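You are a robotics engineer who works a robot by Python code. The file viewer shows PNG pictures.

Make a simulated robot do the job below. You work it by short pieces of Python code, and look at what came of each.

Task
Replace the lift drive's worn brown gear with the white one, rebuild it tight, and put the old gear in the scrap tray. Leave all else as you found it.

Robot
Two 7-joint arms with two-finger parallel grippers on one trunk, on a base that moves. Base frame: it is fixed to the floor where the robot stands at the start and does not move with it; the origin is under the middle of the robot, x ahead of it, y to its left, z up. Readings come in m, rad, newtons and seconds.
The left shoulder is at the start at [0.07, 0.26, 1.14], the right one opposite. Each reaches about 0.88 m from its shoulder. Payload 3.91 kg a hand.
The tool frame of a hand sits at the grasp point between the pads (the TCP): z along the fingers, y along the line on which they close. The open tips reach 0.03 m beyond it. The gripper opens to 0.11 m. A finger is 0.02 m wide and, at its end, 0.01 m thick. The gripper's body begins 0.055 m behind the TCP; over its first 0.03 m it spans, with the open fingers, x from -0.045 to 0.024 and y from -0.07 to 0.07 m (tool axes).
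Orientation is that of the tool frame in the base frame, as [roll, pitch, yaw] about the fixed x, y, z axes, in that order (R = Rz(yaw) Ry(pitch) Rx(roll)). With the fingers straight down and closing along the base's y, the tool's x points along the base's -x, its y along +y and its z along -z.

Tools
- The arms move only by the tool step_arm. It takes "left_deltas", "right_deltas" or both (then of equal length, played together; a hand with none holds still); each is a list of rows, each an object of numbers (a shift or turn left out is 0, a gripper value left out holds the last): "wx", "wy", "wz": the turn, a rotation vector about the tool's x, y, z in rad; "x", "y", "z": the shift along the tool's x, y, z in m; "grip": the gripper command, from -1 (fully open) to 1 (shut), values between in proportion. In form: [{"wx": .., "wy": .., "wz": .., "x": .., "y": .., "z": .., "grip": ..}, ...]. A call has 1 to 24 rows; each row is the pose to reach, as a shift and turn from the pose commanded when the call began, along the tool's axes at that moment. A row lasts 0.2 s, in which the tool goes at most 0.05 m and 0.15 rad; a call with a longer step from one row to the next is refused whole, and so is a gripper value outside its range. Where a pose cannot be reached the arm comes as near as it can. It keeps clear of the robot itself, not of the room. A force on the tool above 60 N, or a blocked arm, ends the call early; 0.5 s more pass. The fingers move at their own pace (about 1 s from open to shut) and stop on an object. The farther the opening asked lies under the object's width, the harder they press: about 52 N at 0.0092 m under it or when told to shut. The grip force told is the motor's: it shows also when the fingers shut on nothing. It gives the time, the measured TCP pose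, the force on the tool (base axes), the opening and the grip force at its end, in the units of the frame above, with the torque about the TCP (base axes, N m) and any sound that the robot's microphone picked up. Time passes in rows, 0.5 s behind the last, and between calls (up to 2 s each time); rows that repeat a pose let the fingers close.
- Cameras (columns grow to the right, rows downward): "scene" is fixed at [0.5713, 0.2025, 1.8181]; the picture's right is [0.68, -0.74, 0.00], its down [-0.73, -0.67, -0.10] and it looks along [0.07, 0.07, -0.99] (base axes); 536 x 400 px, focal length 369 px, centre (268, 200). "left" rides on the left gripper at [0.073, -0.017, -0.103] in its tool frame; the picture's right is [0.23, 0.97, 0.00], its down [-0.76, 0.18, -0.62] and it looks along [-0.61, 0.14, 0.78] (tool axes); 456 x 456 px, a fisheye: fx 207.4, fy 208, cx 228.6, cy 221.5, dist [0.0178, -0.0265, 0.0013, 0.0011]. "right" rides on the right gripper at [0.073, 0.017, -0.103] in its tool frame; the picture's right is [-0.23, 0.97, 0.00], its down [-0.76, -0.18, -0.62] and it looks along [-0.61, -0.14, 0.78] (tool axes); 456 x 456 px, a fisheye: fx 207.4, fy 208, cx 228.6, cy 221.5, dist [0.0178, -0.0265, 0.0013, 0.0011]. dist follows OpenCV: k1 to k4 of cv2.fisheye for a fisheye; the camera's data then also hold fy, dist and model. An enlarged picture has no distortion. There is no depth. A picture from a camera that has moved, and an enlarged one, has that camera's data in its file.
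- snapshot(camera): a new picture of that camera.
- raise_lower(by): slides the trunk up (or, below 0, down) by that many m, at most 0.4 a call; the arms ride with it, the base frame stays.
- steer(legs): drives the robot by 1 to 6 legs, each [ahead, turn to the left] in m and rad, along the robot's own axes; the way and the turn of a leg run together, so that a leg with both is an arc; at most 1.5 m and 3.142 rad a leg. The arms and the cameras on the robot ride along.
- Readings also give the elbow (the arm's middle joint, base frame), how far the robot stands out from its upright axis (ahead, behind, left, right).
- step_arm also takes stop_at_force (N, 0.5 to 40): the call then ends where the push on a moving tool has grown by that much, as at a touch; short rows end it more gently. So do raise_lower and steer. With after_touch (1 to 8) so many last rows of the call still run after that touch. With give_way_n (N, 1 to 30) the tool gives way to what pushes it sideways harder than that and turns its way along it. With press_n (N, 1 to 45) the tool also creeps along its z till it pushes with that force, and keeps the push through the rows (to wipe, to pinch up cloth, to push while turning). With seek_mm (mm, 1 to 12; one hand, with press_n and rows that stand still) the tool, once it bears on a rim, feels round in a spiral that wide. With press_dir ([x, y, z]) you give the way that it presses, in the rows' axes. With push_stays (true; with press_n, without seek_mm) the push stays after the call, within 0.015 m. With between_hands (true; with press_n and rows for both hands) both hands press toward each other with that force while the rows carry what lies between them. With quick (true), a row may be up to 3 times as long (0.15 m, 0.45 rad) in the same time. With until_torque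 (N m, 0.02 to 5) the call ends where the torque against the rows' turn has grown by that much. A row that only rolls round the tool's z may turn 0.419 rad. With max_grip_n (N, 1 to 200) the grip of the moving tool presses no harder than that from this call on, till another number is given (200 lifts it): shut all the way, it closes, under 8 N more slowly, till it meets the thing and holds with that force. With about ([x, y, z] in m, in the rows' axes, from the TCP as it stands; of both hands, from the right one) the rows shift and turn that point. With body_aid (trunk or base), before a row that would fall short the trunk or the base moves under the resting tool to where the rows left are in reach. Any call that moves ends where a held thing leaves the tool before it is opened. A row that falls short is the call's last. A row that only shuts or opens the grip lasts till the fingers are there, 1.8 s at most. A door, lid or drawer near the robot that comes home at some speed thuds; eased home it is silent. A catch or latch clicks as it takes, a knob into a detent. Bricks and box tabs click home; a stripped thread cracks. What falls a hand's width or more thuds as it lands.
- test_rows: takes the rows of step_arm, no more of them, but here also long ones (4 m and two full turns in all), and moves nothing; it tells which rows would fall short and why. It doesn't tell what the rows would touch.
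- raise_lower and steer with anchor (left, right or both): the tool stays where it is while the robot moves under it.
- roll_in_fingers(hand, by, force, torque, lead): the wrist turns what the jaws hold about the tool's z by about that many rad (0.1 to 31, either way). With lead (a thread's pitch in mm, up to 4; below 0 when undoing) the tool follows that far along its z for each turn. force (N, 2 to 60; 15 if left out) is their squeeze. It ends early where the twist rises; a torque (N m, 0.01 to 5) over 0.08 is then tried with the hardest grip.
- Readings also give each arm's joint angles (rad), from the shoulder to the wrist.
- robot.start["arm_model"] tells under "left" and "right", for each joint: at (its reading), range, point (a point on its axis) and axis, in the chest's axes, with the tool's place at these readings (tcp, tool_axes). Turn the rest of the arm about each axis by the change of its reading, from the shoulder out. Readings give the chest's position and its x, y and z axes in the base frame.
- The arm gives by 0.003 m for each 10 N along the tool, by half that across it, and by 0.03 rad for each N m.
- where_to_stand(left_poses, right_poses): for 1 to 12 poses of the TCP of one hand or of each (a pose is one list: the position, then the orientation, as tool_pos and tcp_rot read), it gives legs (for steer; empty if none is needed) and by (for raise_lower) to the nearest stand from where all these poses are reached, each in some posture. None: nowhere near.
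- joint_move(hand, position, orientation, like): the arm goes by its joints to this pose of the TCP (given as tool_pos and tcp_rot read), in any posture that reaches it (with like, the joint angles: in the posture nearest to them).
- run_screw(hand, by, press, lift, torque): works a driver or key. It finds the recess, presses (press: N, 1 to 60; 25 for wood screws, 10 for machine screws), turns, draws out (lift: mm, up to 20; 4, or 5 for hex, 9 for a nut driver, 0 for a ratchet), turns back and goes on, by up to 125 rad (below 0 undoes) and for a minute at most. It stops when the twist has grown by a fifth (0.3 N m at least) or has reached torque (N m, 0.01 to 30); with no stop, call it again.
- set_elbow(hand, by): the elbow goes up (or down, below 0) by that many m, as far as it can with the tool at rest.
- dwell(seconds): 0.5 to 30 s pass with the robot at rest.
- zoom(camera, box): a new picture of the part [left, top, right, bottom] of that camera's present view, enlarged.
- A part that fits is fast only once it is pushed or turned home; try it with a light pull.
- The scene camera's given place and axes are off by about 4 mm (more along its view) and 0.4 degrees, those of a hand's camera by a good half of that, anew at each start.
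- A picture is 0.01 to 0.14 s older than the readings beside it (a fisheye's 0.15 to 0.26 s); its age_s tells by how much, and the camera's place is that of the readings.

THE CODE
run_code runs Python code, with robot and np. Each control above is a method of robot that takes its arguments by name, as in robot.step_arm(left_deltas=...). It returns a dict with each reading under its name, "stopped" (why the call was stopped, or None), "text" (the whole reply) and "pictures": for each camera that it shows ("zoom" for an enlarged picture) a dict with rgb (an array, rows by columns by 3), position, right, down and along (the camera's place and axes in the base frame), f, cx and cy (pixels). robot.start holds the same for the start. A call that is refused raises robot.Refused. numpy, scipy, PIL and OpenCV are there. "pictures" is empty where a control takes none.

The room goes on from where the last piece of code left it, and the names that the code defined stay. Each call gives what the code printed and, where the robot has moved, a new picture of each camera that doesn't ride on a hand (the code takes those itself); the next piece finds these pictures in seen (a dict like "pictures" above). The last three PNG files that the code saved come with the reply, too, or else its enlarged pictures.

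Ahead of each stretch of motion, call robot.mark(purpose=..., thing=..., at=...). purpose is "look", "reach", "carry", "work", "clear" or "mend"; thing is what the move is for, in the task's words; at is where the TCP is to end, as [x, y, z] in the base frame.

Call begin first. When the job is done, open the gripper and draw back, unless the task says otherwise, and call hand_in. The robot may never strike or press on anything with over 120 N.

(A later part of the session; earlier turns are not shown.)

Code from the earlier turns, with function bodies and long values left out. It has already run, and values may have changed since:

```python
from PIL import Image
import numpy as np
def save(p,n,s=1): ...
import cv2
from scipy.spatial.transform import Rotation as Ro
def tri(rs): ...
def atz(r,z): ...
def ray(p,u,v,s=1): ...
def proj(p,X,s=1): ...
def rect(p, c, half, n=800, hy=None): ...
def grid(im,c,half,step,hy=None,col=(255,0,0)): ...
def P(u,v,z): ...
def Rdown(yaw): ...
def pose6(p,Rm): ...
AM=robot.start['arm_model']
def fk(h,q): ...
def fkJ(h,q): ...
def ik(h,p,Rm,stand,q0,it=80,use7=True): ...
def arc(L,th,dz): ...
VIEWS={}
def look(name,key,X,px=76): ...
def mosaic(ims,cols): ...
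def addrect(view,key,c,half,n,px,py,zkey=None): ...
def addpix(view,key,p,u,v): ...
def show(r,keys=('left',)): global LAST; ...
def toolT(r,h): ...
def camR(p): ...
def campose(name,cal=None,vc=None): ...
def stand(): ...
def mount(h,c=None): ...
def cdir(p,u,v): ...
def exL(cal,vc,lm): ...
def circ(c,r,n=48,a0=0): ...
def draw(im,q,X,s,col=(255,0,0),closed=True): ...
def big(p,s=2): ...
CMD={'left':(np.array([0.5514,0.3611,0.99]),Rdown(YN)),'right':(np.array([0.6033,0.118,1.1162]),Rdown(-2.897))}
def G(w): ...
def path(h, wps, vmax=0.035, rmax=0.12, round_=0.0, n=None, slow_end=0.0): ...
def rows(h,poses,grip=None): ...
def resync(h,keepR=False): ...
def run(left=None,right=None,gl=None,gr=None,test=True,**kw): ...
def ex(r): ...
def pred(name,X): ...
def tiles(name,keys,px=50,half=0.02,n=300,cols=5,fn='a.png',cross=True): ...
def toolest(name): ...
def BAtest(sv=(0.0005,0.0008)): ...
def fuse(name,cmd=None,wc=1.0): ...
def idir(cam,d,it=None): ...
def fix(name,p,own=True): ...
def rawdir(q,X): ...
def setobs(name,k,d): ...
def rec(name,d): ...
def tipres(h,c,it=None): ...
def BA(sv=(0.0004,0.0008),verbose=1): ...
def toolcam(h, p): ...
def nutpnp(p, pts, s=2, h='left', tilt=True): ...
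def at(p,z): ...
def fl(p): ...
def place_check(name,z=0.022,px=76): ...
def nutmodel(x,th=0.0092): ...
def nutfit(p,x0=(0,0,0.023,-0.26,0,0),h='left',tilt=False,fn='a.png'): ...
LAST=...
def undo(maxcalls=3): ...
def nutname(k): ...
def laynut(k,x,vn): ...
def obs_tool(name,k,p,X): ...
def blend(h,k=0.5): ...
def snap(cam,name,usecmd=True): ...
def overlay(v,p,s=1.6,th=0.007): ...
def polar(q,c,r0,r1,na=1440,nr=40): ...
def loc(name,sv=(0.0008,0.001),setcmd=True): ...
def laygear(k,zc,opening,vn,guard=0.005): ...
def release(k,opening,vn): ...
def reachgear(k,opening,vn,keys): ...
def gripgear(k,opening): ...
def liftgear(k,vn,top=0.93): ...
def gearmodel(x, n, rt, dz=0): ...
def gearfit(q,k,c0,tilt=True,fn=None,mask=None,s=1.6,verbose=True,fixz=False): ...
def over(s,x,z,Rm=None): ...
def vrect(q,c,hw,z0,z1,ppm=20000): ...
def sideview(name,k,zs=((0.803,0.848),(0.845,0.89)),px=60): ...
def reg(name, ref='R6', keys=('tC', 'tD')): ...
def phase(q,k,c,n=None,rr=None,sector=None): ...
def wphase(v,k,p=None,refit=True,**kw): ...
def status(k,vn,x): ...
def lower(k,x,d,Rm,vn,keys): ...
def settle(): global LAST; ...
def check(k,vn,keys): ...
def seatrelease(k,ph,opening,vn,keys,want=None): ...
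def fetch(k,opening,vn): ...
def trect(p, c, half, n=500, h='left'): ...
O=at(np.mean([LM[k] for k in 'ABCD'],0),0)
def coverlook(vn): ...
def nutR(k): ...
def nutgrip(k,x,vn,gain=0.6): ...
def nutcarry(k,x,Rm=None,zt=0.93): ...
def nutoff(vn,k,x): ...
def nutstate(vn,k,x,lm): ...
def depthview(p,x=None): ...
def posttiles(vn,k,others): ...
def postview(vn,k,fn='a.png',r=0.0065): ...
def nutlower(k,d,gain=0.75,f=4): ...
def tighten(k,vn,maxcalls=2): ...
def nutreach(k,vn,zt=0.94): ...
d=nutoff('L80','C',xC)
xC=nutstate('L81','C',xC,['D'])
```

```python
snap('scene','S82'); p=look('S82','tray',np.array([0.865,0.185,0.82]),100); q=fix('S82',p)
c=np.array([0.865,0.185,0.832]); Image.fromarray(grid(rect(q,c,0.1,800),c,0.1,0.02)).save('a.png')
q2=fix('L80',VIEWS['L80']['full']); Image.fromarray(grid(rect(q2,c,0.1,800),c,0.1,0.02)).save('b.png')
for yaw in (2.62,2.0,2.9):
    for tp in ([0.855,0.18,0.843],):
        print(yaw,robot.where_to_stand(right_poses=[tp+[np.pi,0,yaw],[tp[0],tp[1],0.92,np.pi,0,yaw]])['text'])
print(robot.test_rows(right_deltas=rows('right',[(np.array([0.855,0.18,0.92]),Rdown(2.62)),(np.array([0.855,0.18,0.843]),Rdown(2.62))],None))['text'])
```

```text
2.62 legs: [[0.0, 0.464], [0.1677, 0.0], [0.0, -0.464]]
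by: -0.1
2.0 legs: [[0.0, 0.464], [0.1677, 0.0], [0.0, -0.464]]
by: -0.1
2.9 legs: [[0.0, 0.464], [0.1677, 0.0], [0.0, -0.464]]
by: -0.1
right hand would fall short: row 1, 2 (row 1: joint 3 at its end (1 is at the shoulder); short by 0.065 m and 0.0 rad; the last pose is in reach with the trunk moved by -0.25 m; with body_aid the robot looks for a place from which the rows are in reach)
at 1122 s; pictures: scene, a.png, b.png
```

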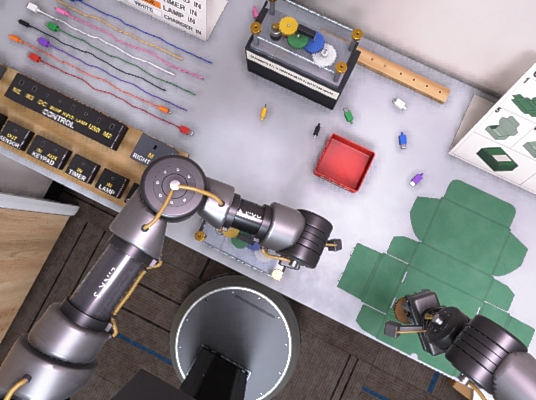

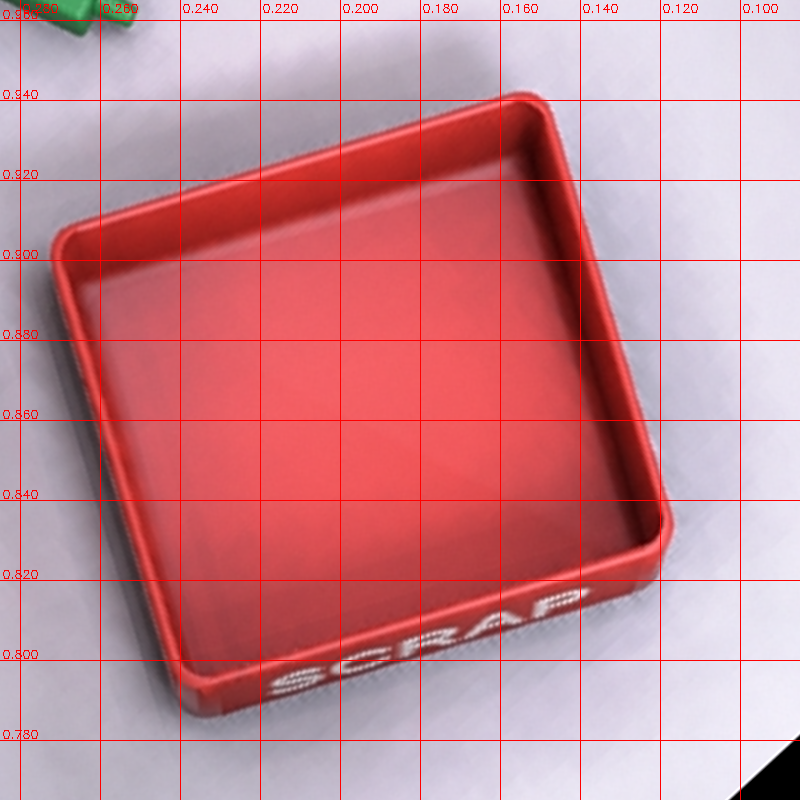

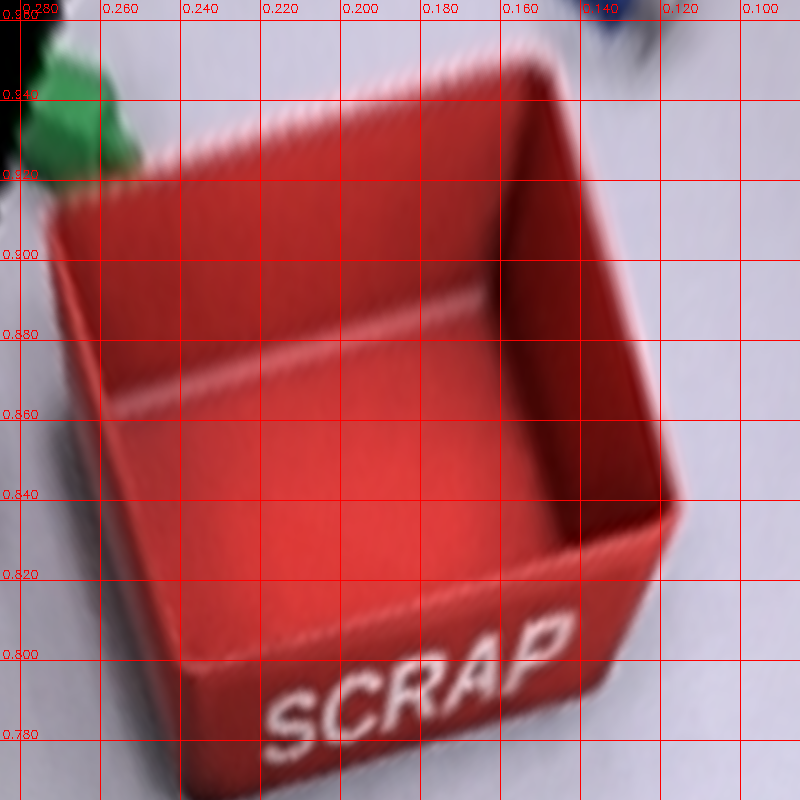

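```python
st=stand(); print(st); TR=np.array([0.860,0.176,0.842])
qr=LAST['right_joint angles']; ql=LAST['left_joint angles']
for th in (0.245,0.45,0.55,0.62,0.7):
    for yaw in (2.62,2.2):
        out=[]
        for z in (0.93,0.842):
            q,e,m,el=ik('right',at(TR,z),Rdown(yaw+th-0.245),(st[0],st[1],th,st[3]),qr); out.append((np.round(q,2),round(e,4),round(m,2)))
        print(th,yaw,out)
print(np.array(AM['right']['range']))
# the same test by the robot's own model: the target turned back about the base's axis
for dth in (0.3,0.35,0.4,0.45):
    Rz=Ro.from_euler('z',-dth).as_matrix(); b=np.array([st[0],st[1],0]); T=b+Rz@(TR-b)
    print(dth,T,robot.test_rows(right_deltas=rows('right',[(at(T,0.93),Rdown(2.4)),(T,Rdown(2.4)),(at(T,0.83),Rdown(2.4))],None))['text'])
```

```text
(0.1549, 0.0172, 0.245, 0.14589999999999992)
0.245 2.62 [(array([ 1.29, -0.36, -3.23, -0.05, -0.01,  1.36, -2.03]), np.float64(0.0269), np.float64(-0.67)), (array([ 1.19, -0.35, -3.26, -0.01, -0.01,  1.22, -2.03]), np.float64(0.0539), np.float64(-0.69))]
0.245 2.2 [(array([ 1.3 , -0.36, -3.23, -0.03, -0.01,  1.35, -1.61]), np.float64(0.0272), np.float64(-0.66)), (array([ 1.17, -0.35, -3.27, -0.06, -0.01,  1.25, -1.61]), np.float64(0.053), np.float64(-0.7))]
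0.45 2.62 [(array([ 1.54, -0.13, -2.68,  0.49, -0.8 ,  0.89, -2.93]), np.float64(0.0), np.float64(-0.11)), (array([ 1.28, -0.15, -3.13,  0.2 , -0.13,  1.08, -2.35]), np.float64(0.0), np.float64(-0.56))]
0.45 2.2 [(array([ 1.52, -0.14, -2.66,  0.42, -0.85,  0.9 , -2.57]), np.float64(0.0), np.float64(-0.1)), (array([ 1.28, -0.15, -3.13,  0.2 , -0.13,  1.08, -1.93]), np.float64(0.0), np.float64(-0.56))]
0.55 2.62 [(array([ 1.65,  0.09, -2.54,  0.83, -0.8 ,  0.66, -2.97]), np.float64(0.0), np.float64(0.02)), (array([ 1.41,  0.  , -2.63,  0.51, -0.71,  0.74, -2.99]), np.float64(0.0), np.float64(-0.07))]
0.55 2.2 [(array([ 1.59,  0.1 , -2.36,  0.71, -1.01,  0.58, -2.75]), np.float64(0.0), np.float64(0.21)), (array([ 1.36, -0.02, -2.57,  0.38, -0.82,  0.75, -2.7 ]), np.float64(0.0), np.float64(-0.0))]
0.62 2.62 [(array([ 1.69,  0.21, -2.53,  0.99, -0.78,  0.57, -2.99]), np.float64(0.0), np.float64(0.03)), (array([ 1.48,  0.15, -2.57,  0.75, -0.69,  0.59, -3.  ]), np.float64(0.0), np.float64(-0.01))]
0.62 2.2 [(array([ 1.63,  0.25, -2.31,  0.9 , -0.99,  0.47, -2.75]), np.float64(0.0), np.float64(0.25)), (array([ 1.43,  0.16, -2.37,  0.64, -0.88,  0.52, -2.79]), np.float64(0.0), np.float64(0.19))]
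0.7 2.62 [(array([ 1.74,  0.35, -2.54,  1.14, -0.76,  0.49, -3.02]), np.float64(0.0), np.float64(0.02)), (array([ 1.54,  0.29, -2.57,  0.94, -0.65,  0.49, -3.03]), np.float64(0.0), np.float64(-0.0))]
0.7 2.2 [(array([ 1.66,  0.4 , -2.3 ,  1.07, -0.98,  0.39, -2.77]), np.float64(0.0), np.float64(0.27)), (array([ 1.48,  0.33, -2.34,  0.87, -0.86,  0.4 , -2.8 ]), np.float64(0.0), np.float64(0.23))]
[[-1.1519  2.9671]
 [-0.4014  2.5656]
 [-2.5656  2.5656]
 [ 0.0349  2.5133]
 [-1.4661  1.4661]
 [-2.0071  2.0071]
 [-3.002   3.002 ]]
0.3 [ 0.8754 -0.0395  0.842 ] every row is in reach
0.35 [ 0.8717 -0.0754  0.842 ] every row is in reach
0.4 [ 0.8662 -0.1111  0.842 ] every row is in reach
0.45 [ 0.8589 -0.1465  0.842 ] every row is in reach
at 1122 s; pictures: scene
```

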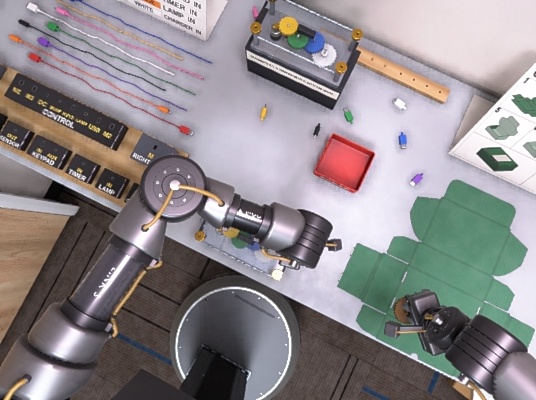

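```python
t,Rt=CMD['left']; pe=np.array([0.52,0.30,1.07])
robot.mark(purpose='clear',thing='thumb nut of the lift drive',at=fl(pe))
ps=path('left',[(at(t,0.965),Rt),(pe,Rdown(-0.6))],round_=0.02); print(len(ps))
run(left=ps,gl=[None]*3+[-1]); print(LAST['left_elbow'],LAST['stands out'])
settle(); snap('left','L83'); snap('scene','S83'); snap('right','R83')
Image.fromarray(np.hstack([big(VIEWS['L83']['full'],2),big(VIEWS['R83']['full'],2)])).save('a.png')
p=look('S83','drive',at(O,0.86) if len(O)==3 else np.r_[O,0.86],130); save(p,'b.png',2)
```

```text
10
t=1124.5 stopped=None
 left p=[0.5216, 0.2996, 1.0732] rot=[3.141, -0.003, -0.601] F=[-0.3, -0.6, -0.2] M=[0.0, -0.01, -0.02] w=0.1099 ff=0.0
   q=[1.965, 0.476, -1.936, 2.236, -1.216, 0.164, -0.691]
 >> ["left joints allow a turn about the tool's z of: [2.269, -3.665]"]
[0.4436, 0.5107, 1.4147] [0.516, 0.284, 0.481, 0.533]
at 1125 s; pictures: scene, a.png, b.png
```

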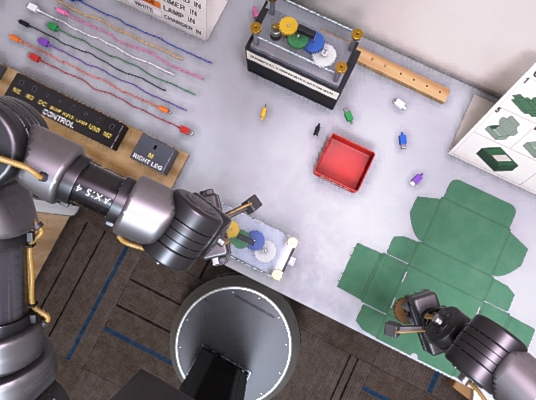

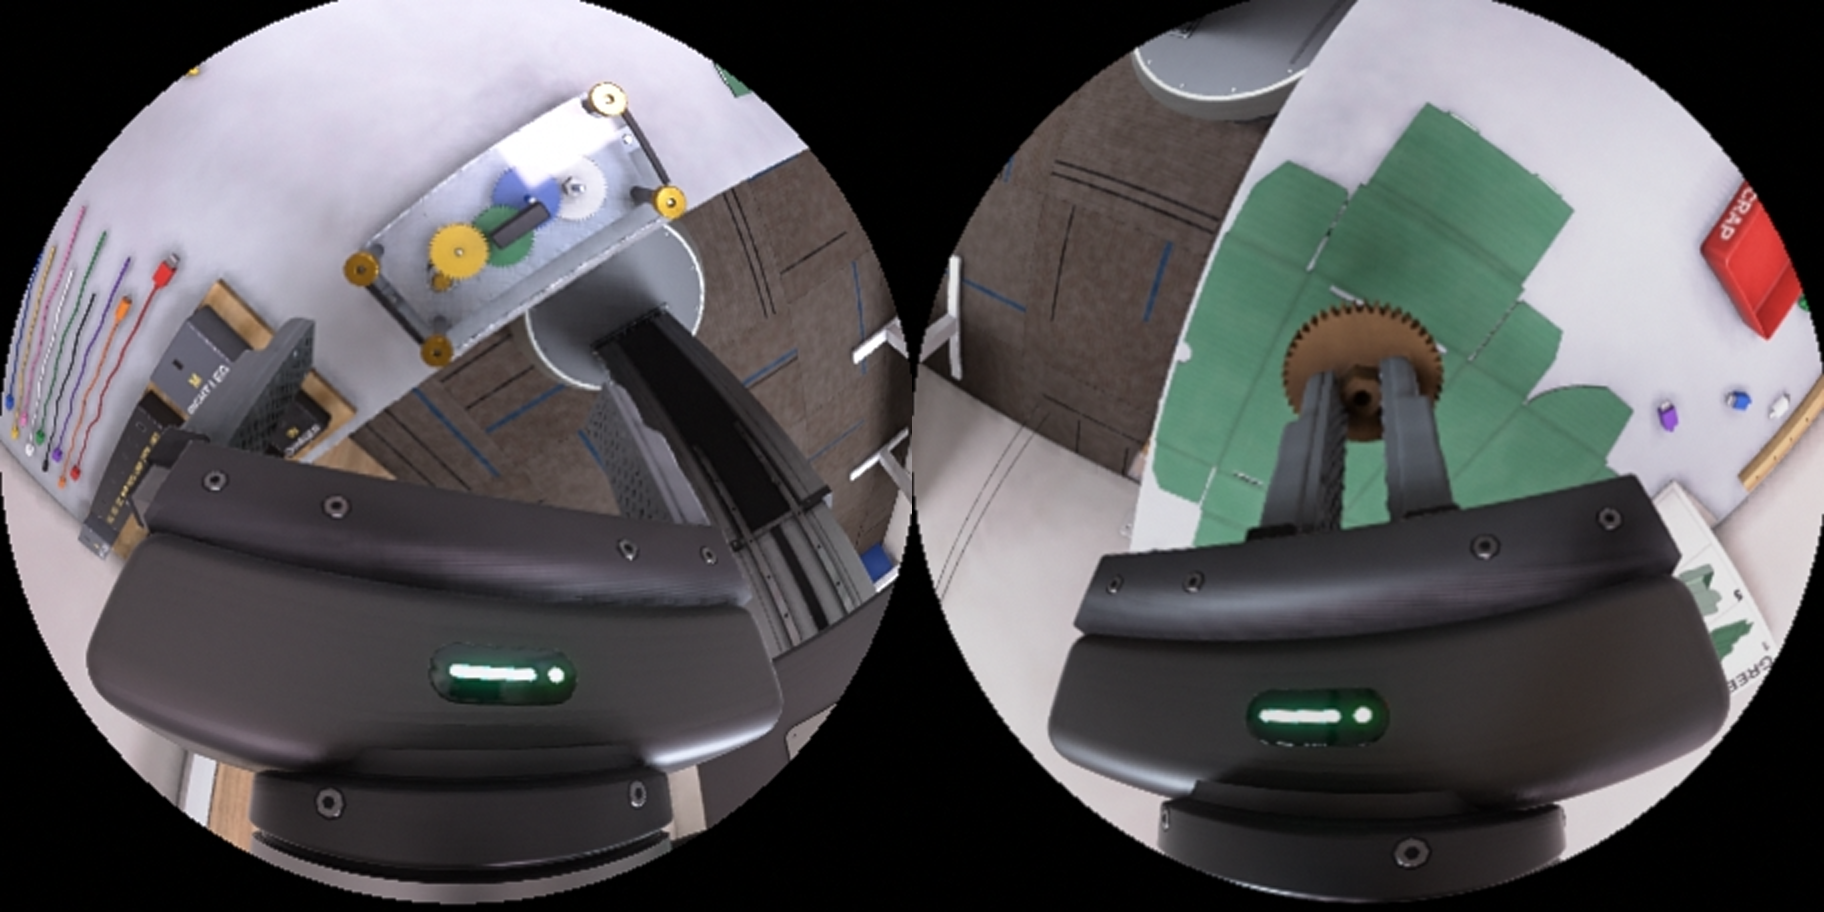

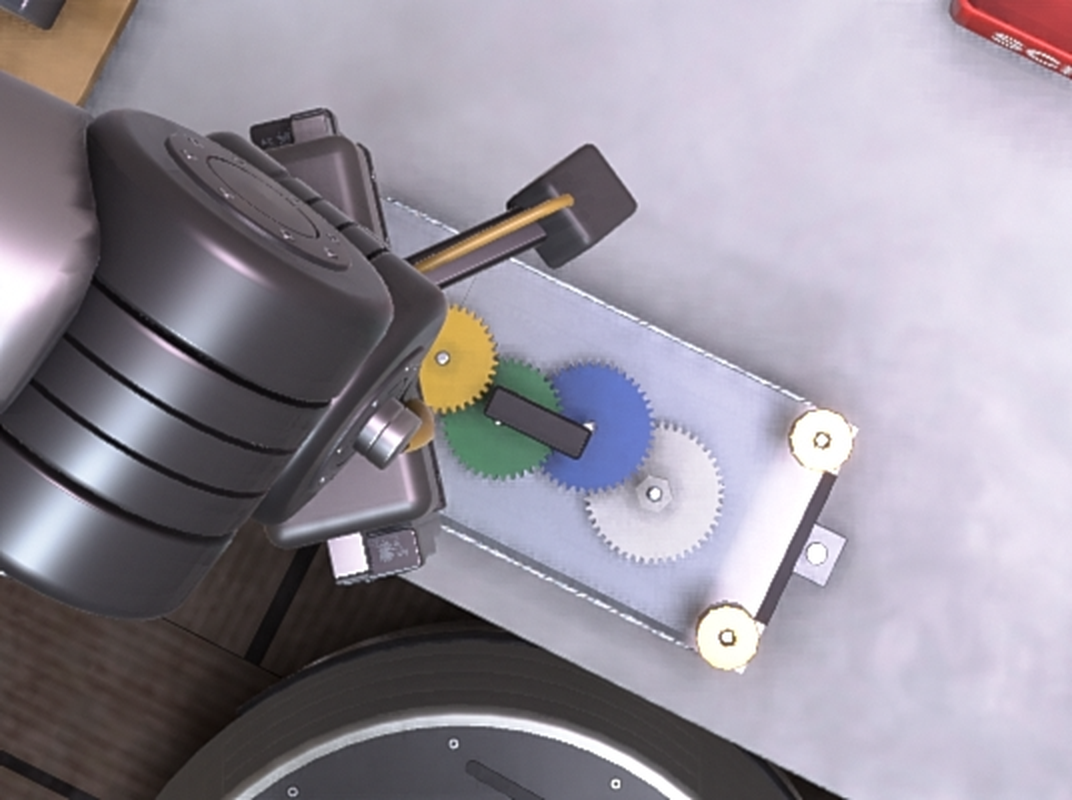

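```python
ims=[]
for n in ('L72','L82','L66','L0'):
    im=big(VIEWS[n]['full'],2).copy(); q=VIEWS[n]['full']
    for X in ([0.38,0.42,1.07],[0.23,0.58,1.41],[0.26,0.65,0.8]):
        u=proj(q,np.array(X))[0]*2
        if np.all(np.isfinite(u)): cv2.circle(im,(int(u[0]),int(u[1])),6,(255,0,0),2)
    ims.append(im)
Image.fromarray(mosaic(ims,2)).save('a.png'); save(robot.start['pictures']['scene'],'b.png',2)
```

```text
at 1125 s; pictures: a.png, b.png
```

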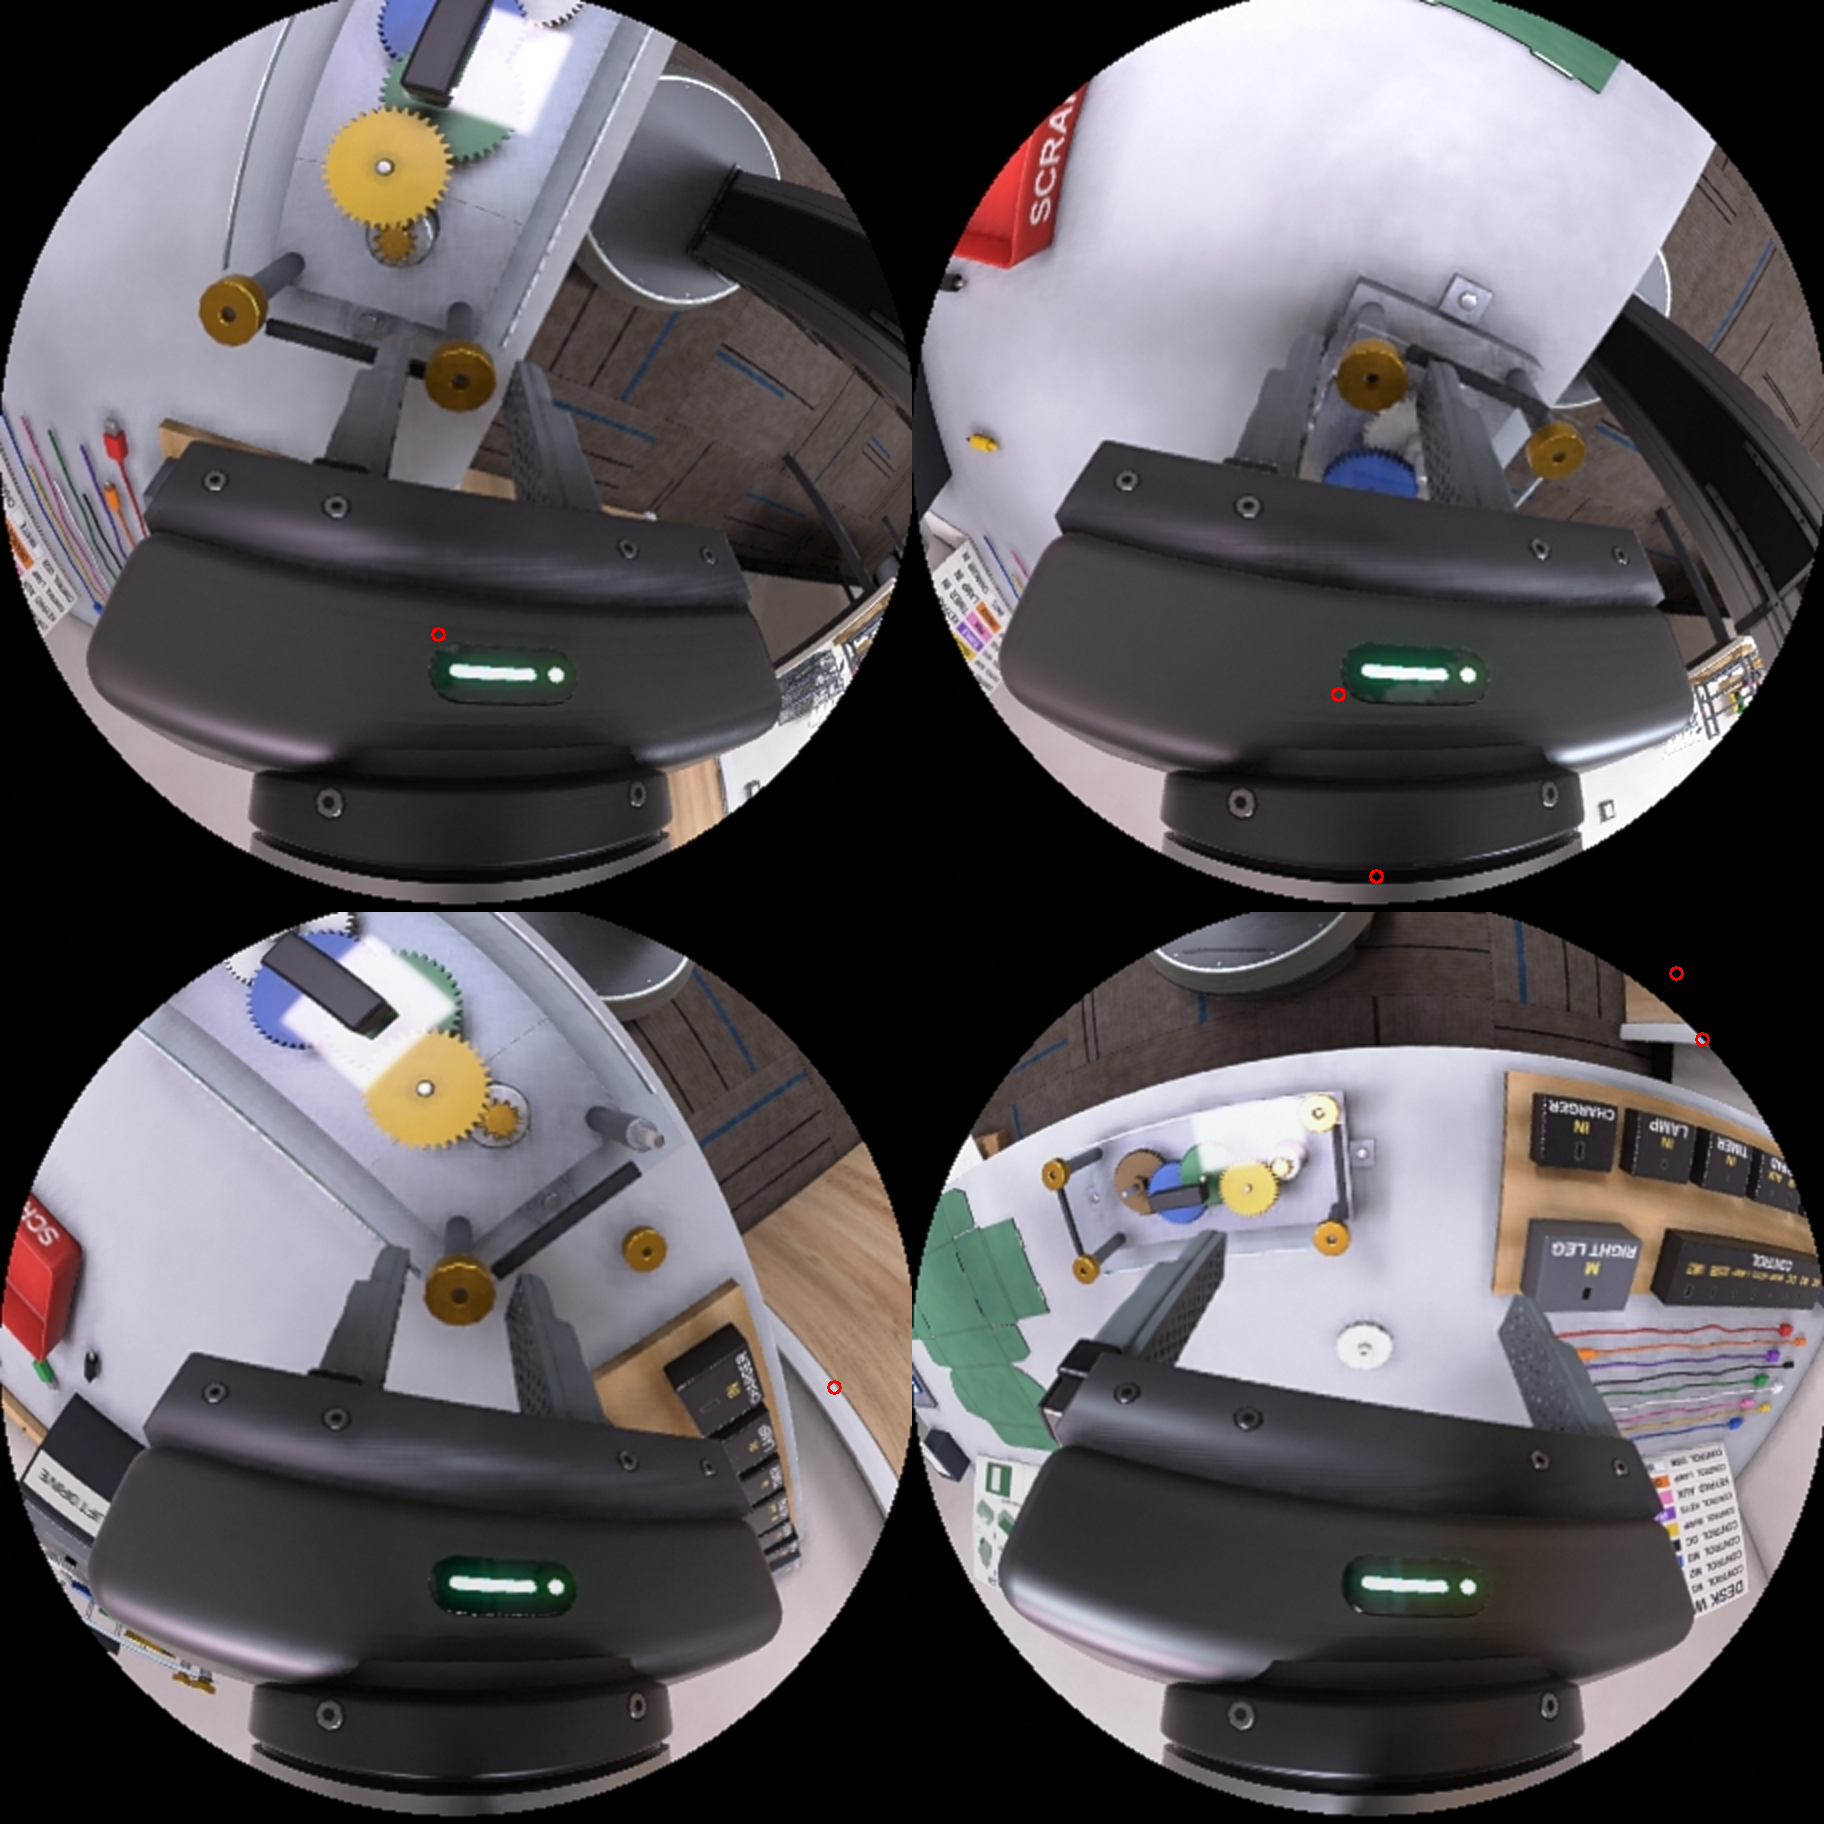

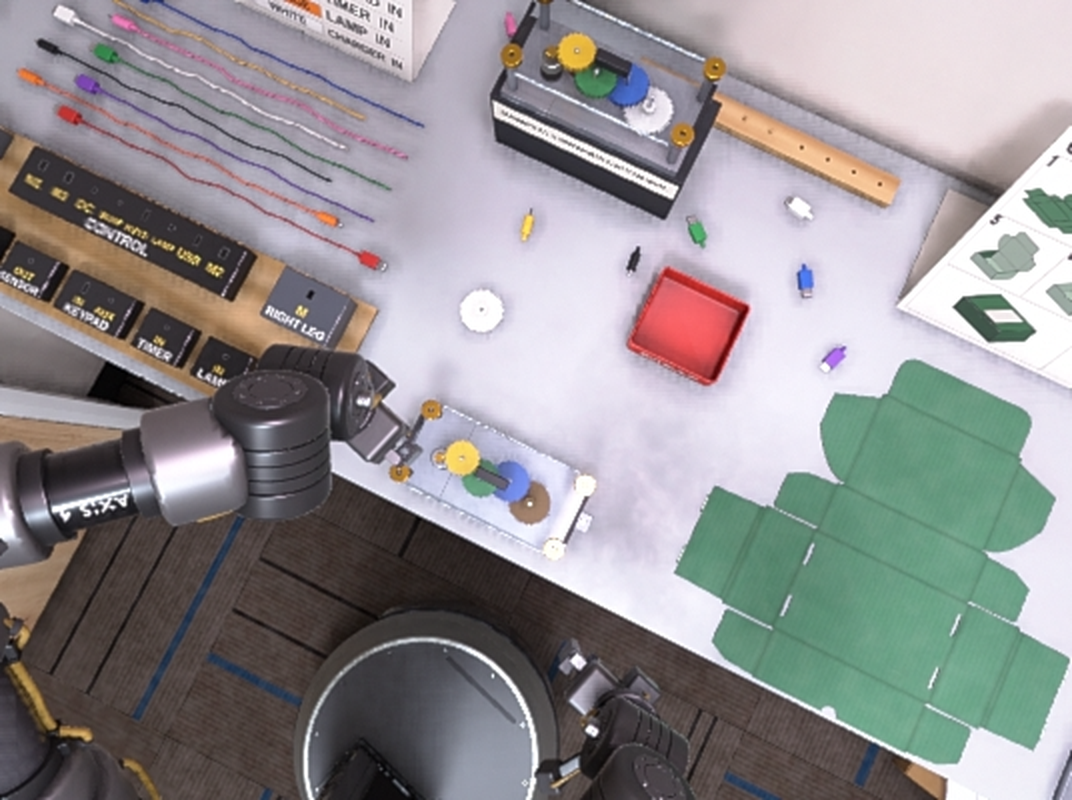

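```python
robot.mark(purpose='carry',thing='worn brown gear',at=[0.685,0.083,1.0])
r=robot.steer(legs=[[0.0,0.4]]); show(r,['left','right']); ex(r); print(r['robot x, y, heading'])
resync('left'); resync('right'); print(CMD['right'])
t,Rt=CMD['right']; TR=np.array([0.862,0.180,0.842]); RT=Rdown(2.6)
ps=path('right',[(at(TR,0.925),RT),(at(TR,0.848),RT)],round_=0.02,slow_end=1); print(len(ps),[np.round(p[0],3) for p in ps])
print(robot.test_rows(right_deltas=rows('right',ps+[(at(TR,0.835),RT)],None))['text'])
```

```text
t=1126.7 stopped=None
 left p=[0.3803, 0.4202, 1.0733] rot=[-3.14, -0.005, -0.192] F=[-0.5, 0.7, 0.1] M=[0.0, 0.01, 0.02] w=0.1099 ff=0.1
   q=[1.965, 0.478, -1.934, 2.238, -1.216, 0.166, -0.689]
 right p=[0.6854, 0.086, 0.9995] rot=[-3.139, 0.0, 3.025] F=[0.5, -0.1, 0.5] M=[-0.01, 0.01, 0.02] w=0.0153 ff=12.9
   q=[1.929, 0.599, -2.239, 2.066, -1.037, 0.051, -2.562]
[0.16, 0.0236, 0.656]
(array([0.6854, 0.086 , 0.9995]), array([[-0.9932,  0.1163, -0.0003],
       [ 0.1163,  0.9932, -0.0026],
       [ 0.    , -0.0026, -1.    ]]))
12 [array([0.692, 0.09 , 0.997]), array([0.71 , 0.099, 0.989]), array([0.737, 0.113, 0.978]), array([0.764, 0.128, 0.966]), array([0.792, 0.143, 0.955]), array([0.82 , 0.158, 0.943]), array([0.847, 0.172, 0.931]), array([0.862, 0.18 , 0.907]), array([0.862, 0.18 , 0.883]), array([0.862, 0.18 , 0.865]), array([0.862, 0.18 , 0.853]), array([0.862, 0.18 , 0.848])]
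every row is in reach
at 1127 s; pictures: scene
```

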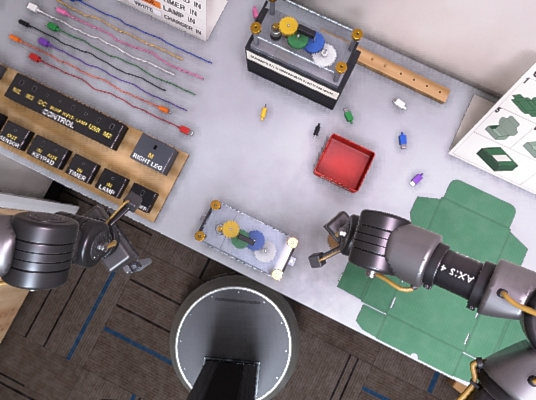

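```python
snap('right','R84'); q=fix('R84',VIEWS['R84']['full']); c=np.array([0.865,0.185,0.837])
Image.fromarray(np.hstack([grid(rect(q,c,0.1,800),c,0.1,0.02),cv2.resize(VIEWS['R84']['full']['rgb'],(800,800))])).save('a.png')
```

```text
at 1127 s; pictures: a.png
```

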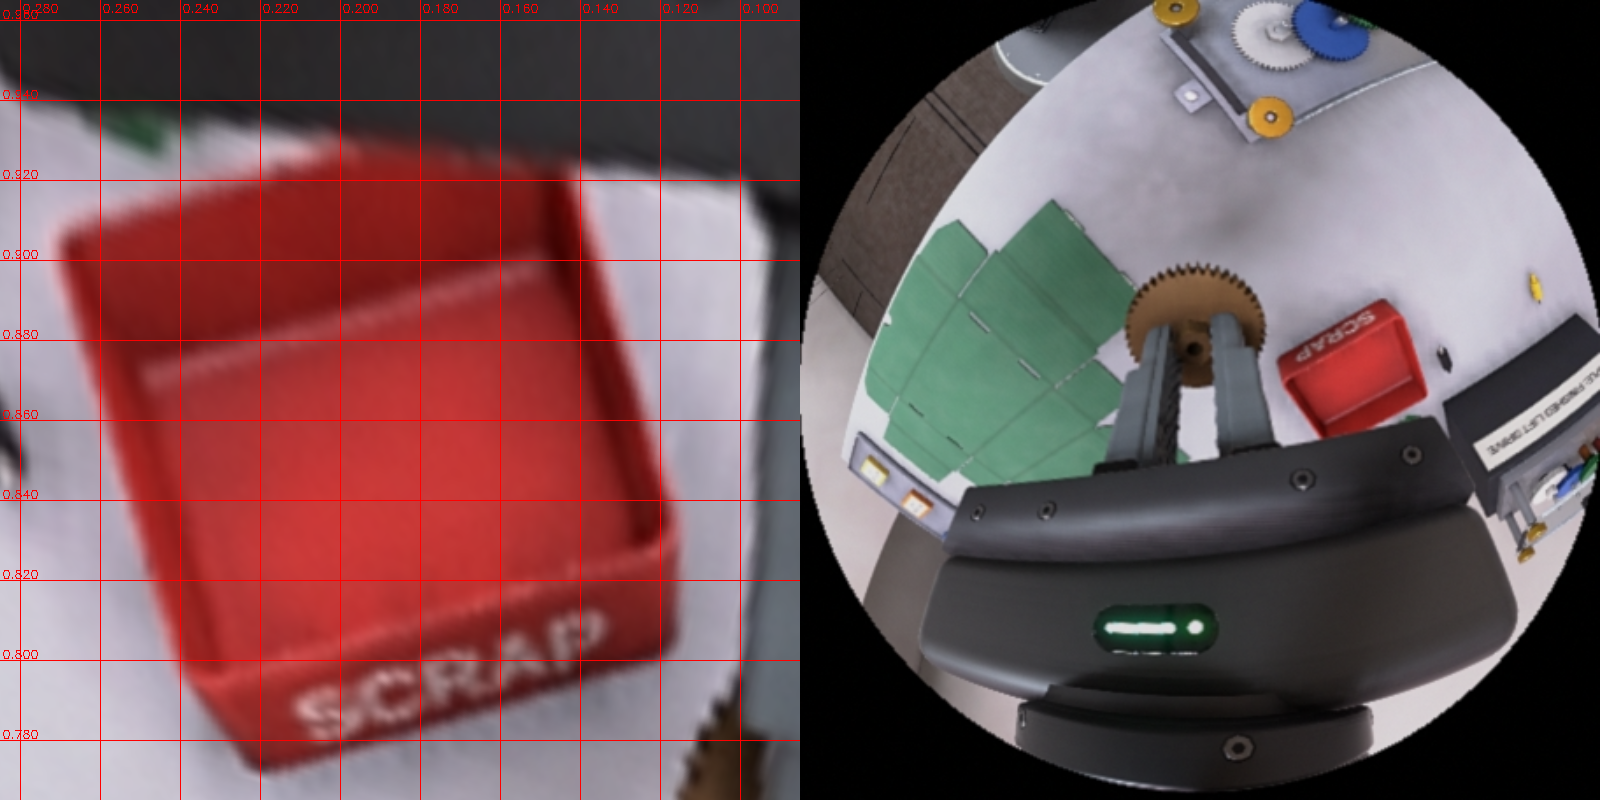

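```python
TR=np.array([0.864,0.186,0.842])
robot.mark(purpose='carry',thing='worn brown gear',at=fl(TR))
ps=path('right',[(at(TR,0.925),RT),(at(TR,0.851),RT)],round_=0.02,slow_end=1)
print(robot.test_rows(right_deltas=rows('right',ps+[(at(TR,0.835),RT)],None))['text'])
run(right=ps)
r=run(right=[(at(TR,z),RT) for z in np.arange(0.849,0.833,-0.002)],stop_at_force=3)
snap('right','R85'); save(VIEWS['R85']['full'],'a.png',2); print(r['text'][:900])
```

```text
every row is in reach
t=1129.5 stopped=None
 right p=[0.8631, 0.1865, 0.8516] rot=[3.138, 0.003, 2.6] F=[0.3, 0.9, -1.1] M=[0.04, -0.01, 0.02] w=0.0153 ff=12.4
   q=[1.463, 0.209, -2.361, 0.73, -0.881, 0.483, -2.777]
 >> ["right joints allow a turn about the tool's z of: [6.283, -0.349]"]
t=1131.5 stopped=stopped in row 8 (right hand): the force on the tool changed by as much as was asked; the commanded pose now lies on the row's line, as far along as the tool got
 right p=[0.8643, 0.1855, 0.8432] rot=[3.136, 0.003, 2.6] F=[-0.4, -0.1, 1.4] M=[-0.01, 0.0, -0.01] w=0.0153 ff=13.1
   q=[1.438, 0.197, -2.377, 0.688, -0.864, 0.499, -2.782]
 >> ["right joints allow a turn about the tool's z of: [6.283, -0.349]", "stopped in row 8 (right hand): the force on the tool changed by as much as was asked; the commanded pose now lies on the row's line, as far along as the tool got"]
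time_s: 1131.5
left_tool_pos: [0.3801, 0.4183, 1.0714]
left_tcp_rot: [-3.141, -0.005, -0.194]
left_contact_force: [0.1, 0.3, 0.0]
left_moment: [0.0, 0.02, -0.02]
left_grip_width: 0.1099
left_finger_force: 0.0
left_joint angles: [1.965, 0.478, -1.936, 2.238, -1.216, 0.166, -0.689]
left_elbow: [0.2257, 0.5843, 1.4132]
right_tool_pos: [0.8643, 0.1855, 0.8432]
right_tcp_rot: [3.136, 0.003, 2.6]
right_contact_force: [-0.4, -0.1, 1.4]
right_moment: [-0.01, 0.0, -0.01]
right_grip_width: 0.0153
right_finger_force: 13.1
right_joint angles: [1.438, 0.197, -2.377, 0.688, -0.864, 0.499, -2.782]
right_elbow: [0.6965, 0.0368, 1.2161]
right joints allow a turn about the tool's z of: [6.283, -0.349]
trunk travel left (down, up): [-0.799, 0.141]
robot x, y, heading: [0.16, 0.0236, 0.654]
stands out: [0.724, 0.284, 0.481, 0.392]
chest position: [0.1579, 0.0192, 1.288]
chest axes: [[0.7952, 0.6063, -0.0001
at 1132 s; pictures: scene, a.png
```

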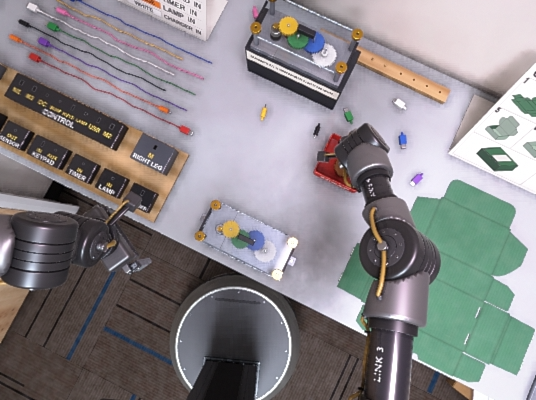

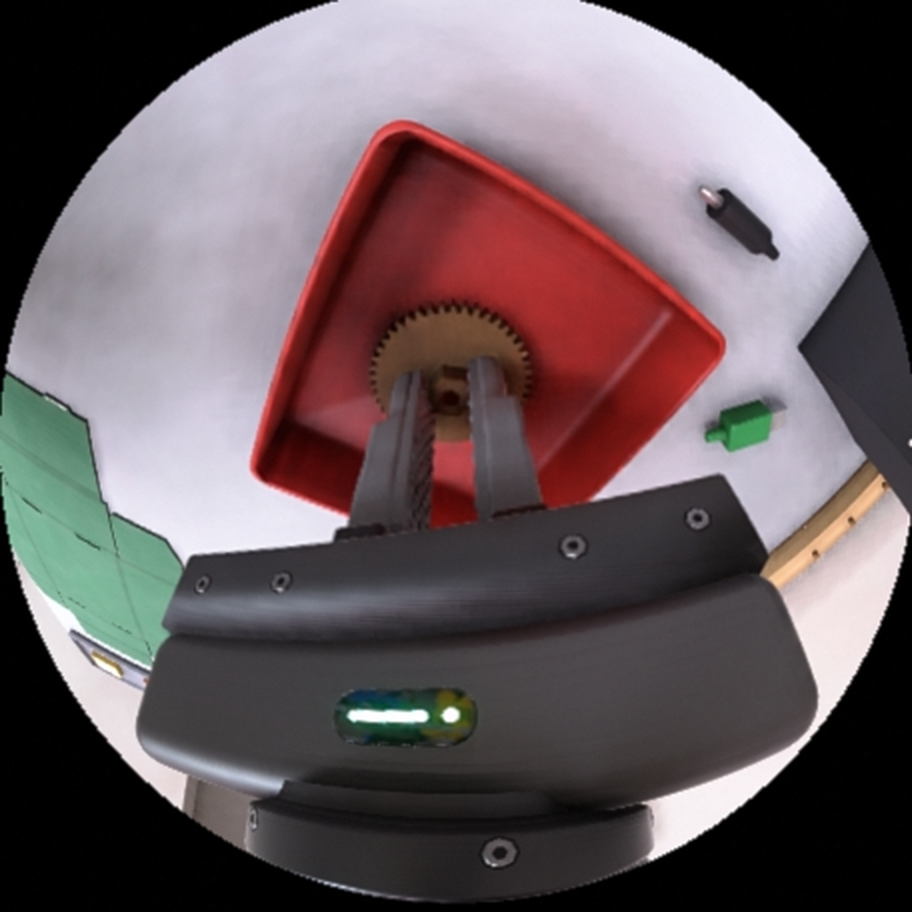

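```python
t,Rt=CMD['right']; pe=np.array([0.72,0.02,1.05])
robot.mark(purpose='clear',thing='worn brown gear',at=fl(pe))
run(right=[(t,Rt)],gr=G(0.036))
ps=path('right',[(at(t,0.94),Rt),(pe,Rt)],round_=0.02); print(len(ps))
run(right=ps,gr=[None]*5+[-1]); settle()
p=snap('scene','S86'); s0=robot.start['pictures']['scene']
Image.fromarray(np.vstack([big(s0,2),big(p,2)])).save('a.png')
a=look('S86','drive',at(O,0.86) if len(O)==3 else np.r_[O,0.86],120); b=look('S86','tray',np.array([0.866,0.194,0.82]),100)
Image.fromarray(np.hstack([big(a,1.6),big(b,1.6)])).save('b.png')
```

```text
t=1132.0 stopped=None
 right p=[0.8643, 0.1855, 0.843] rot=[3.138, 0.003, 2.6] F=[-0.4, -0.2, 0.7] M=[0.02, 0.02, 0.02] w=0.0361 ff=0.1
   q=[1.436, 0.195, -2.379, 0.686, -0.864, 0.503, -2.782]
 >> ['left_mean force: [-0.13, 0.12, 0.18]', "right joints allow a turn about the tool's z of: [6.283, -0.349]"]
12
t=1134.9 stopped=None
 right p=[0.7203, 0.0218, 1.0482] rot=[-3.141, 0.006, 2.603] F=[0.4, -0.1, -0.1] M=[-0.01, 0.0, 0.0] w=0.1100 ff=0.1
   q=[2.028, 0.833, -2.169, 2.114, -1.208, 0.129, -2.309]
 >> ["right joints allow a turn about the tool's z of: [5.236, -0.698]"]
at 1135 s; pictures: scene, a.png, b.png
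```

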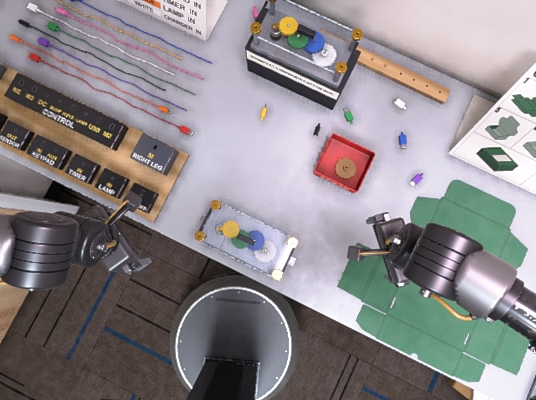

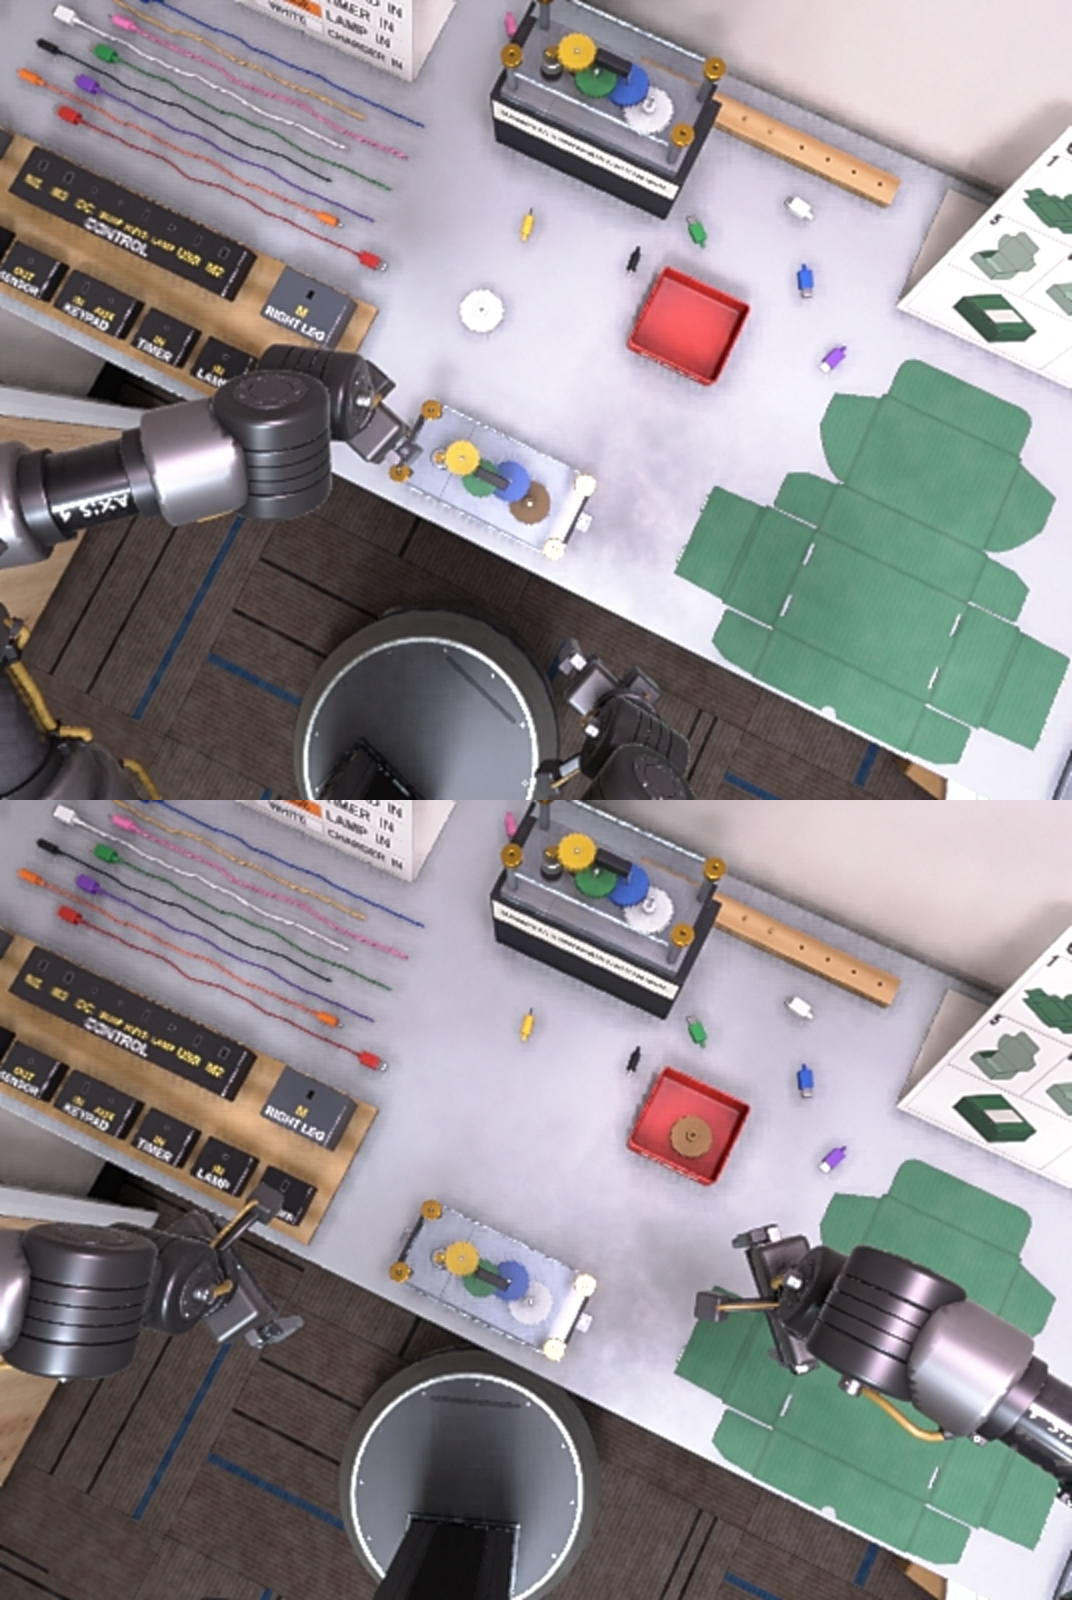

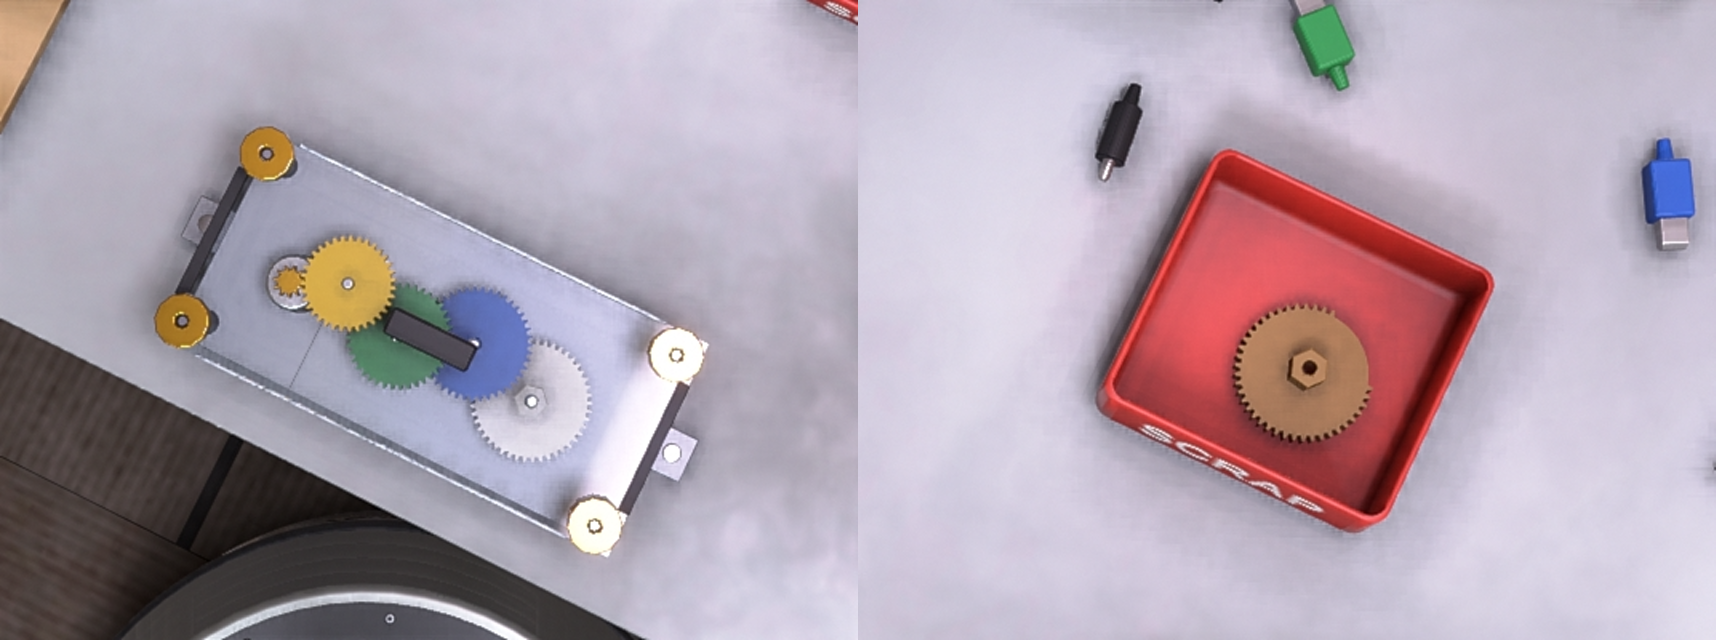

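Request:
hand_in()

```text
Handed in.
```

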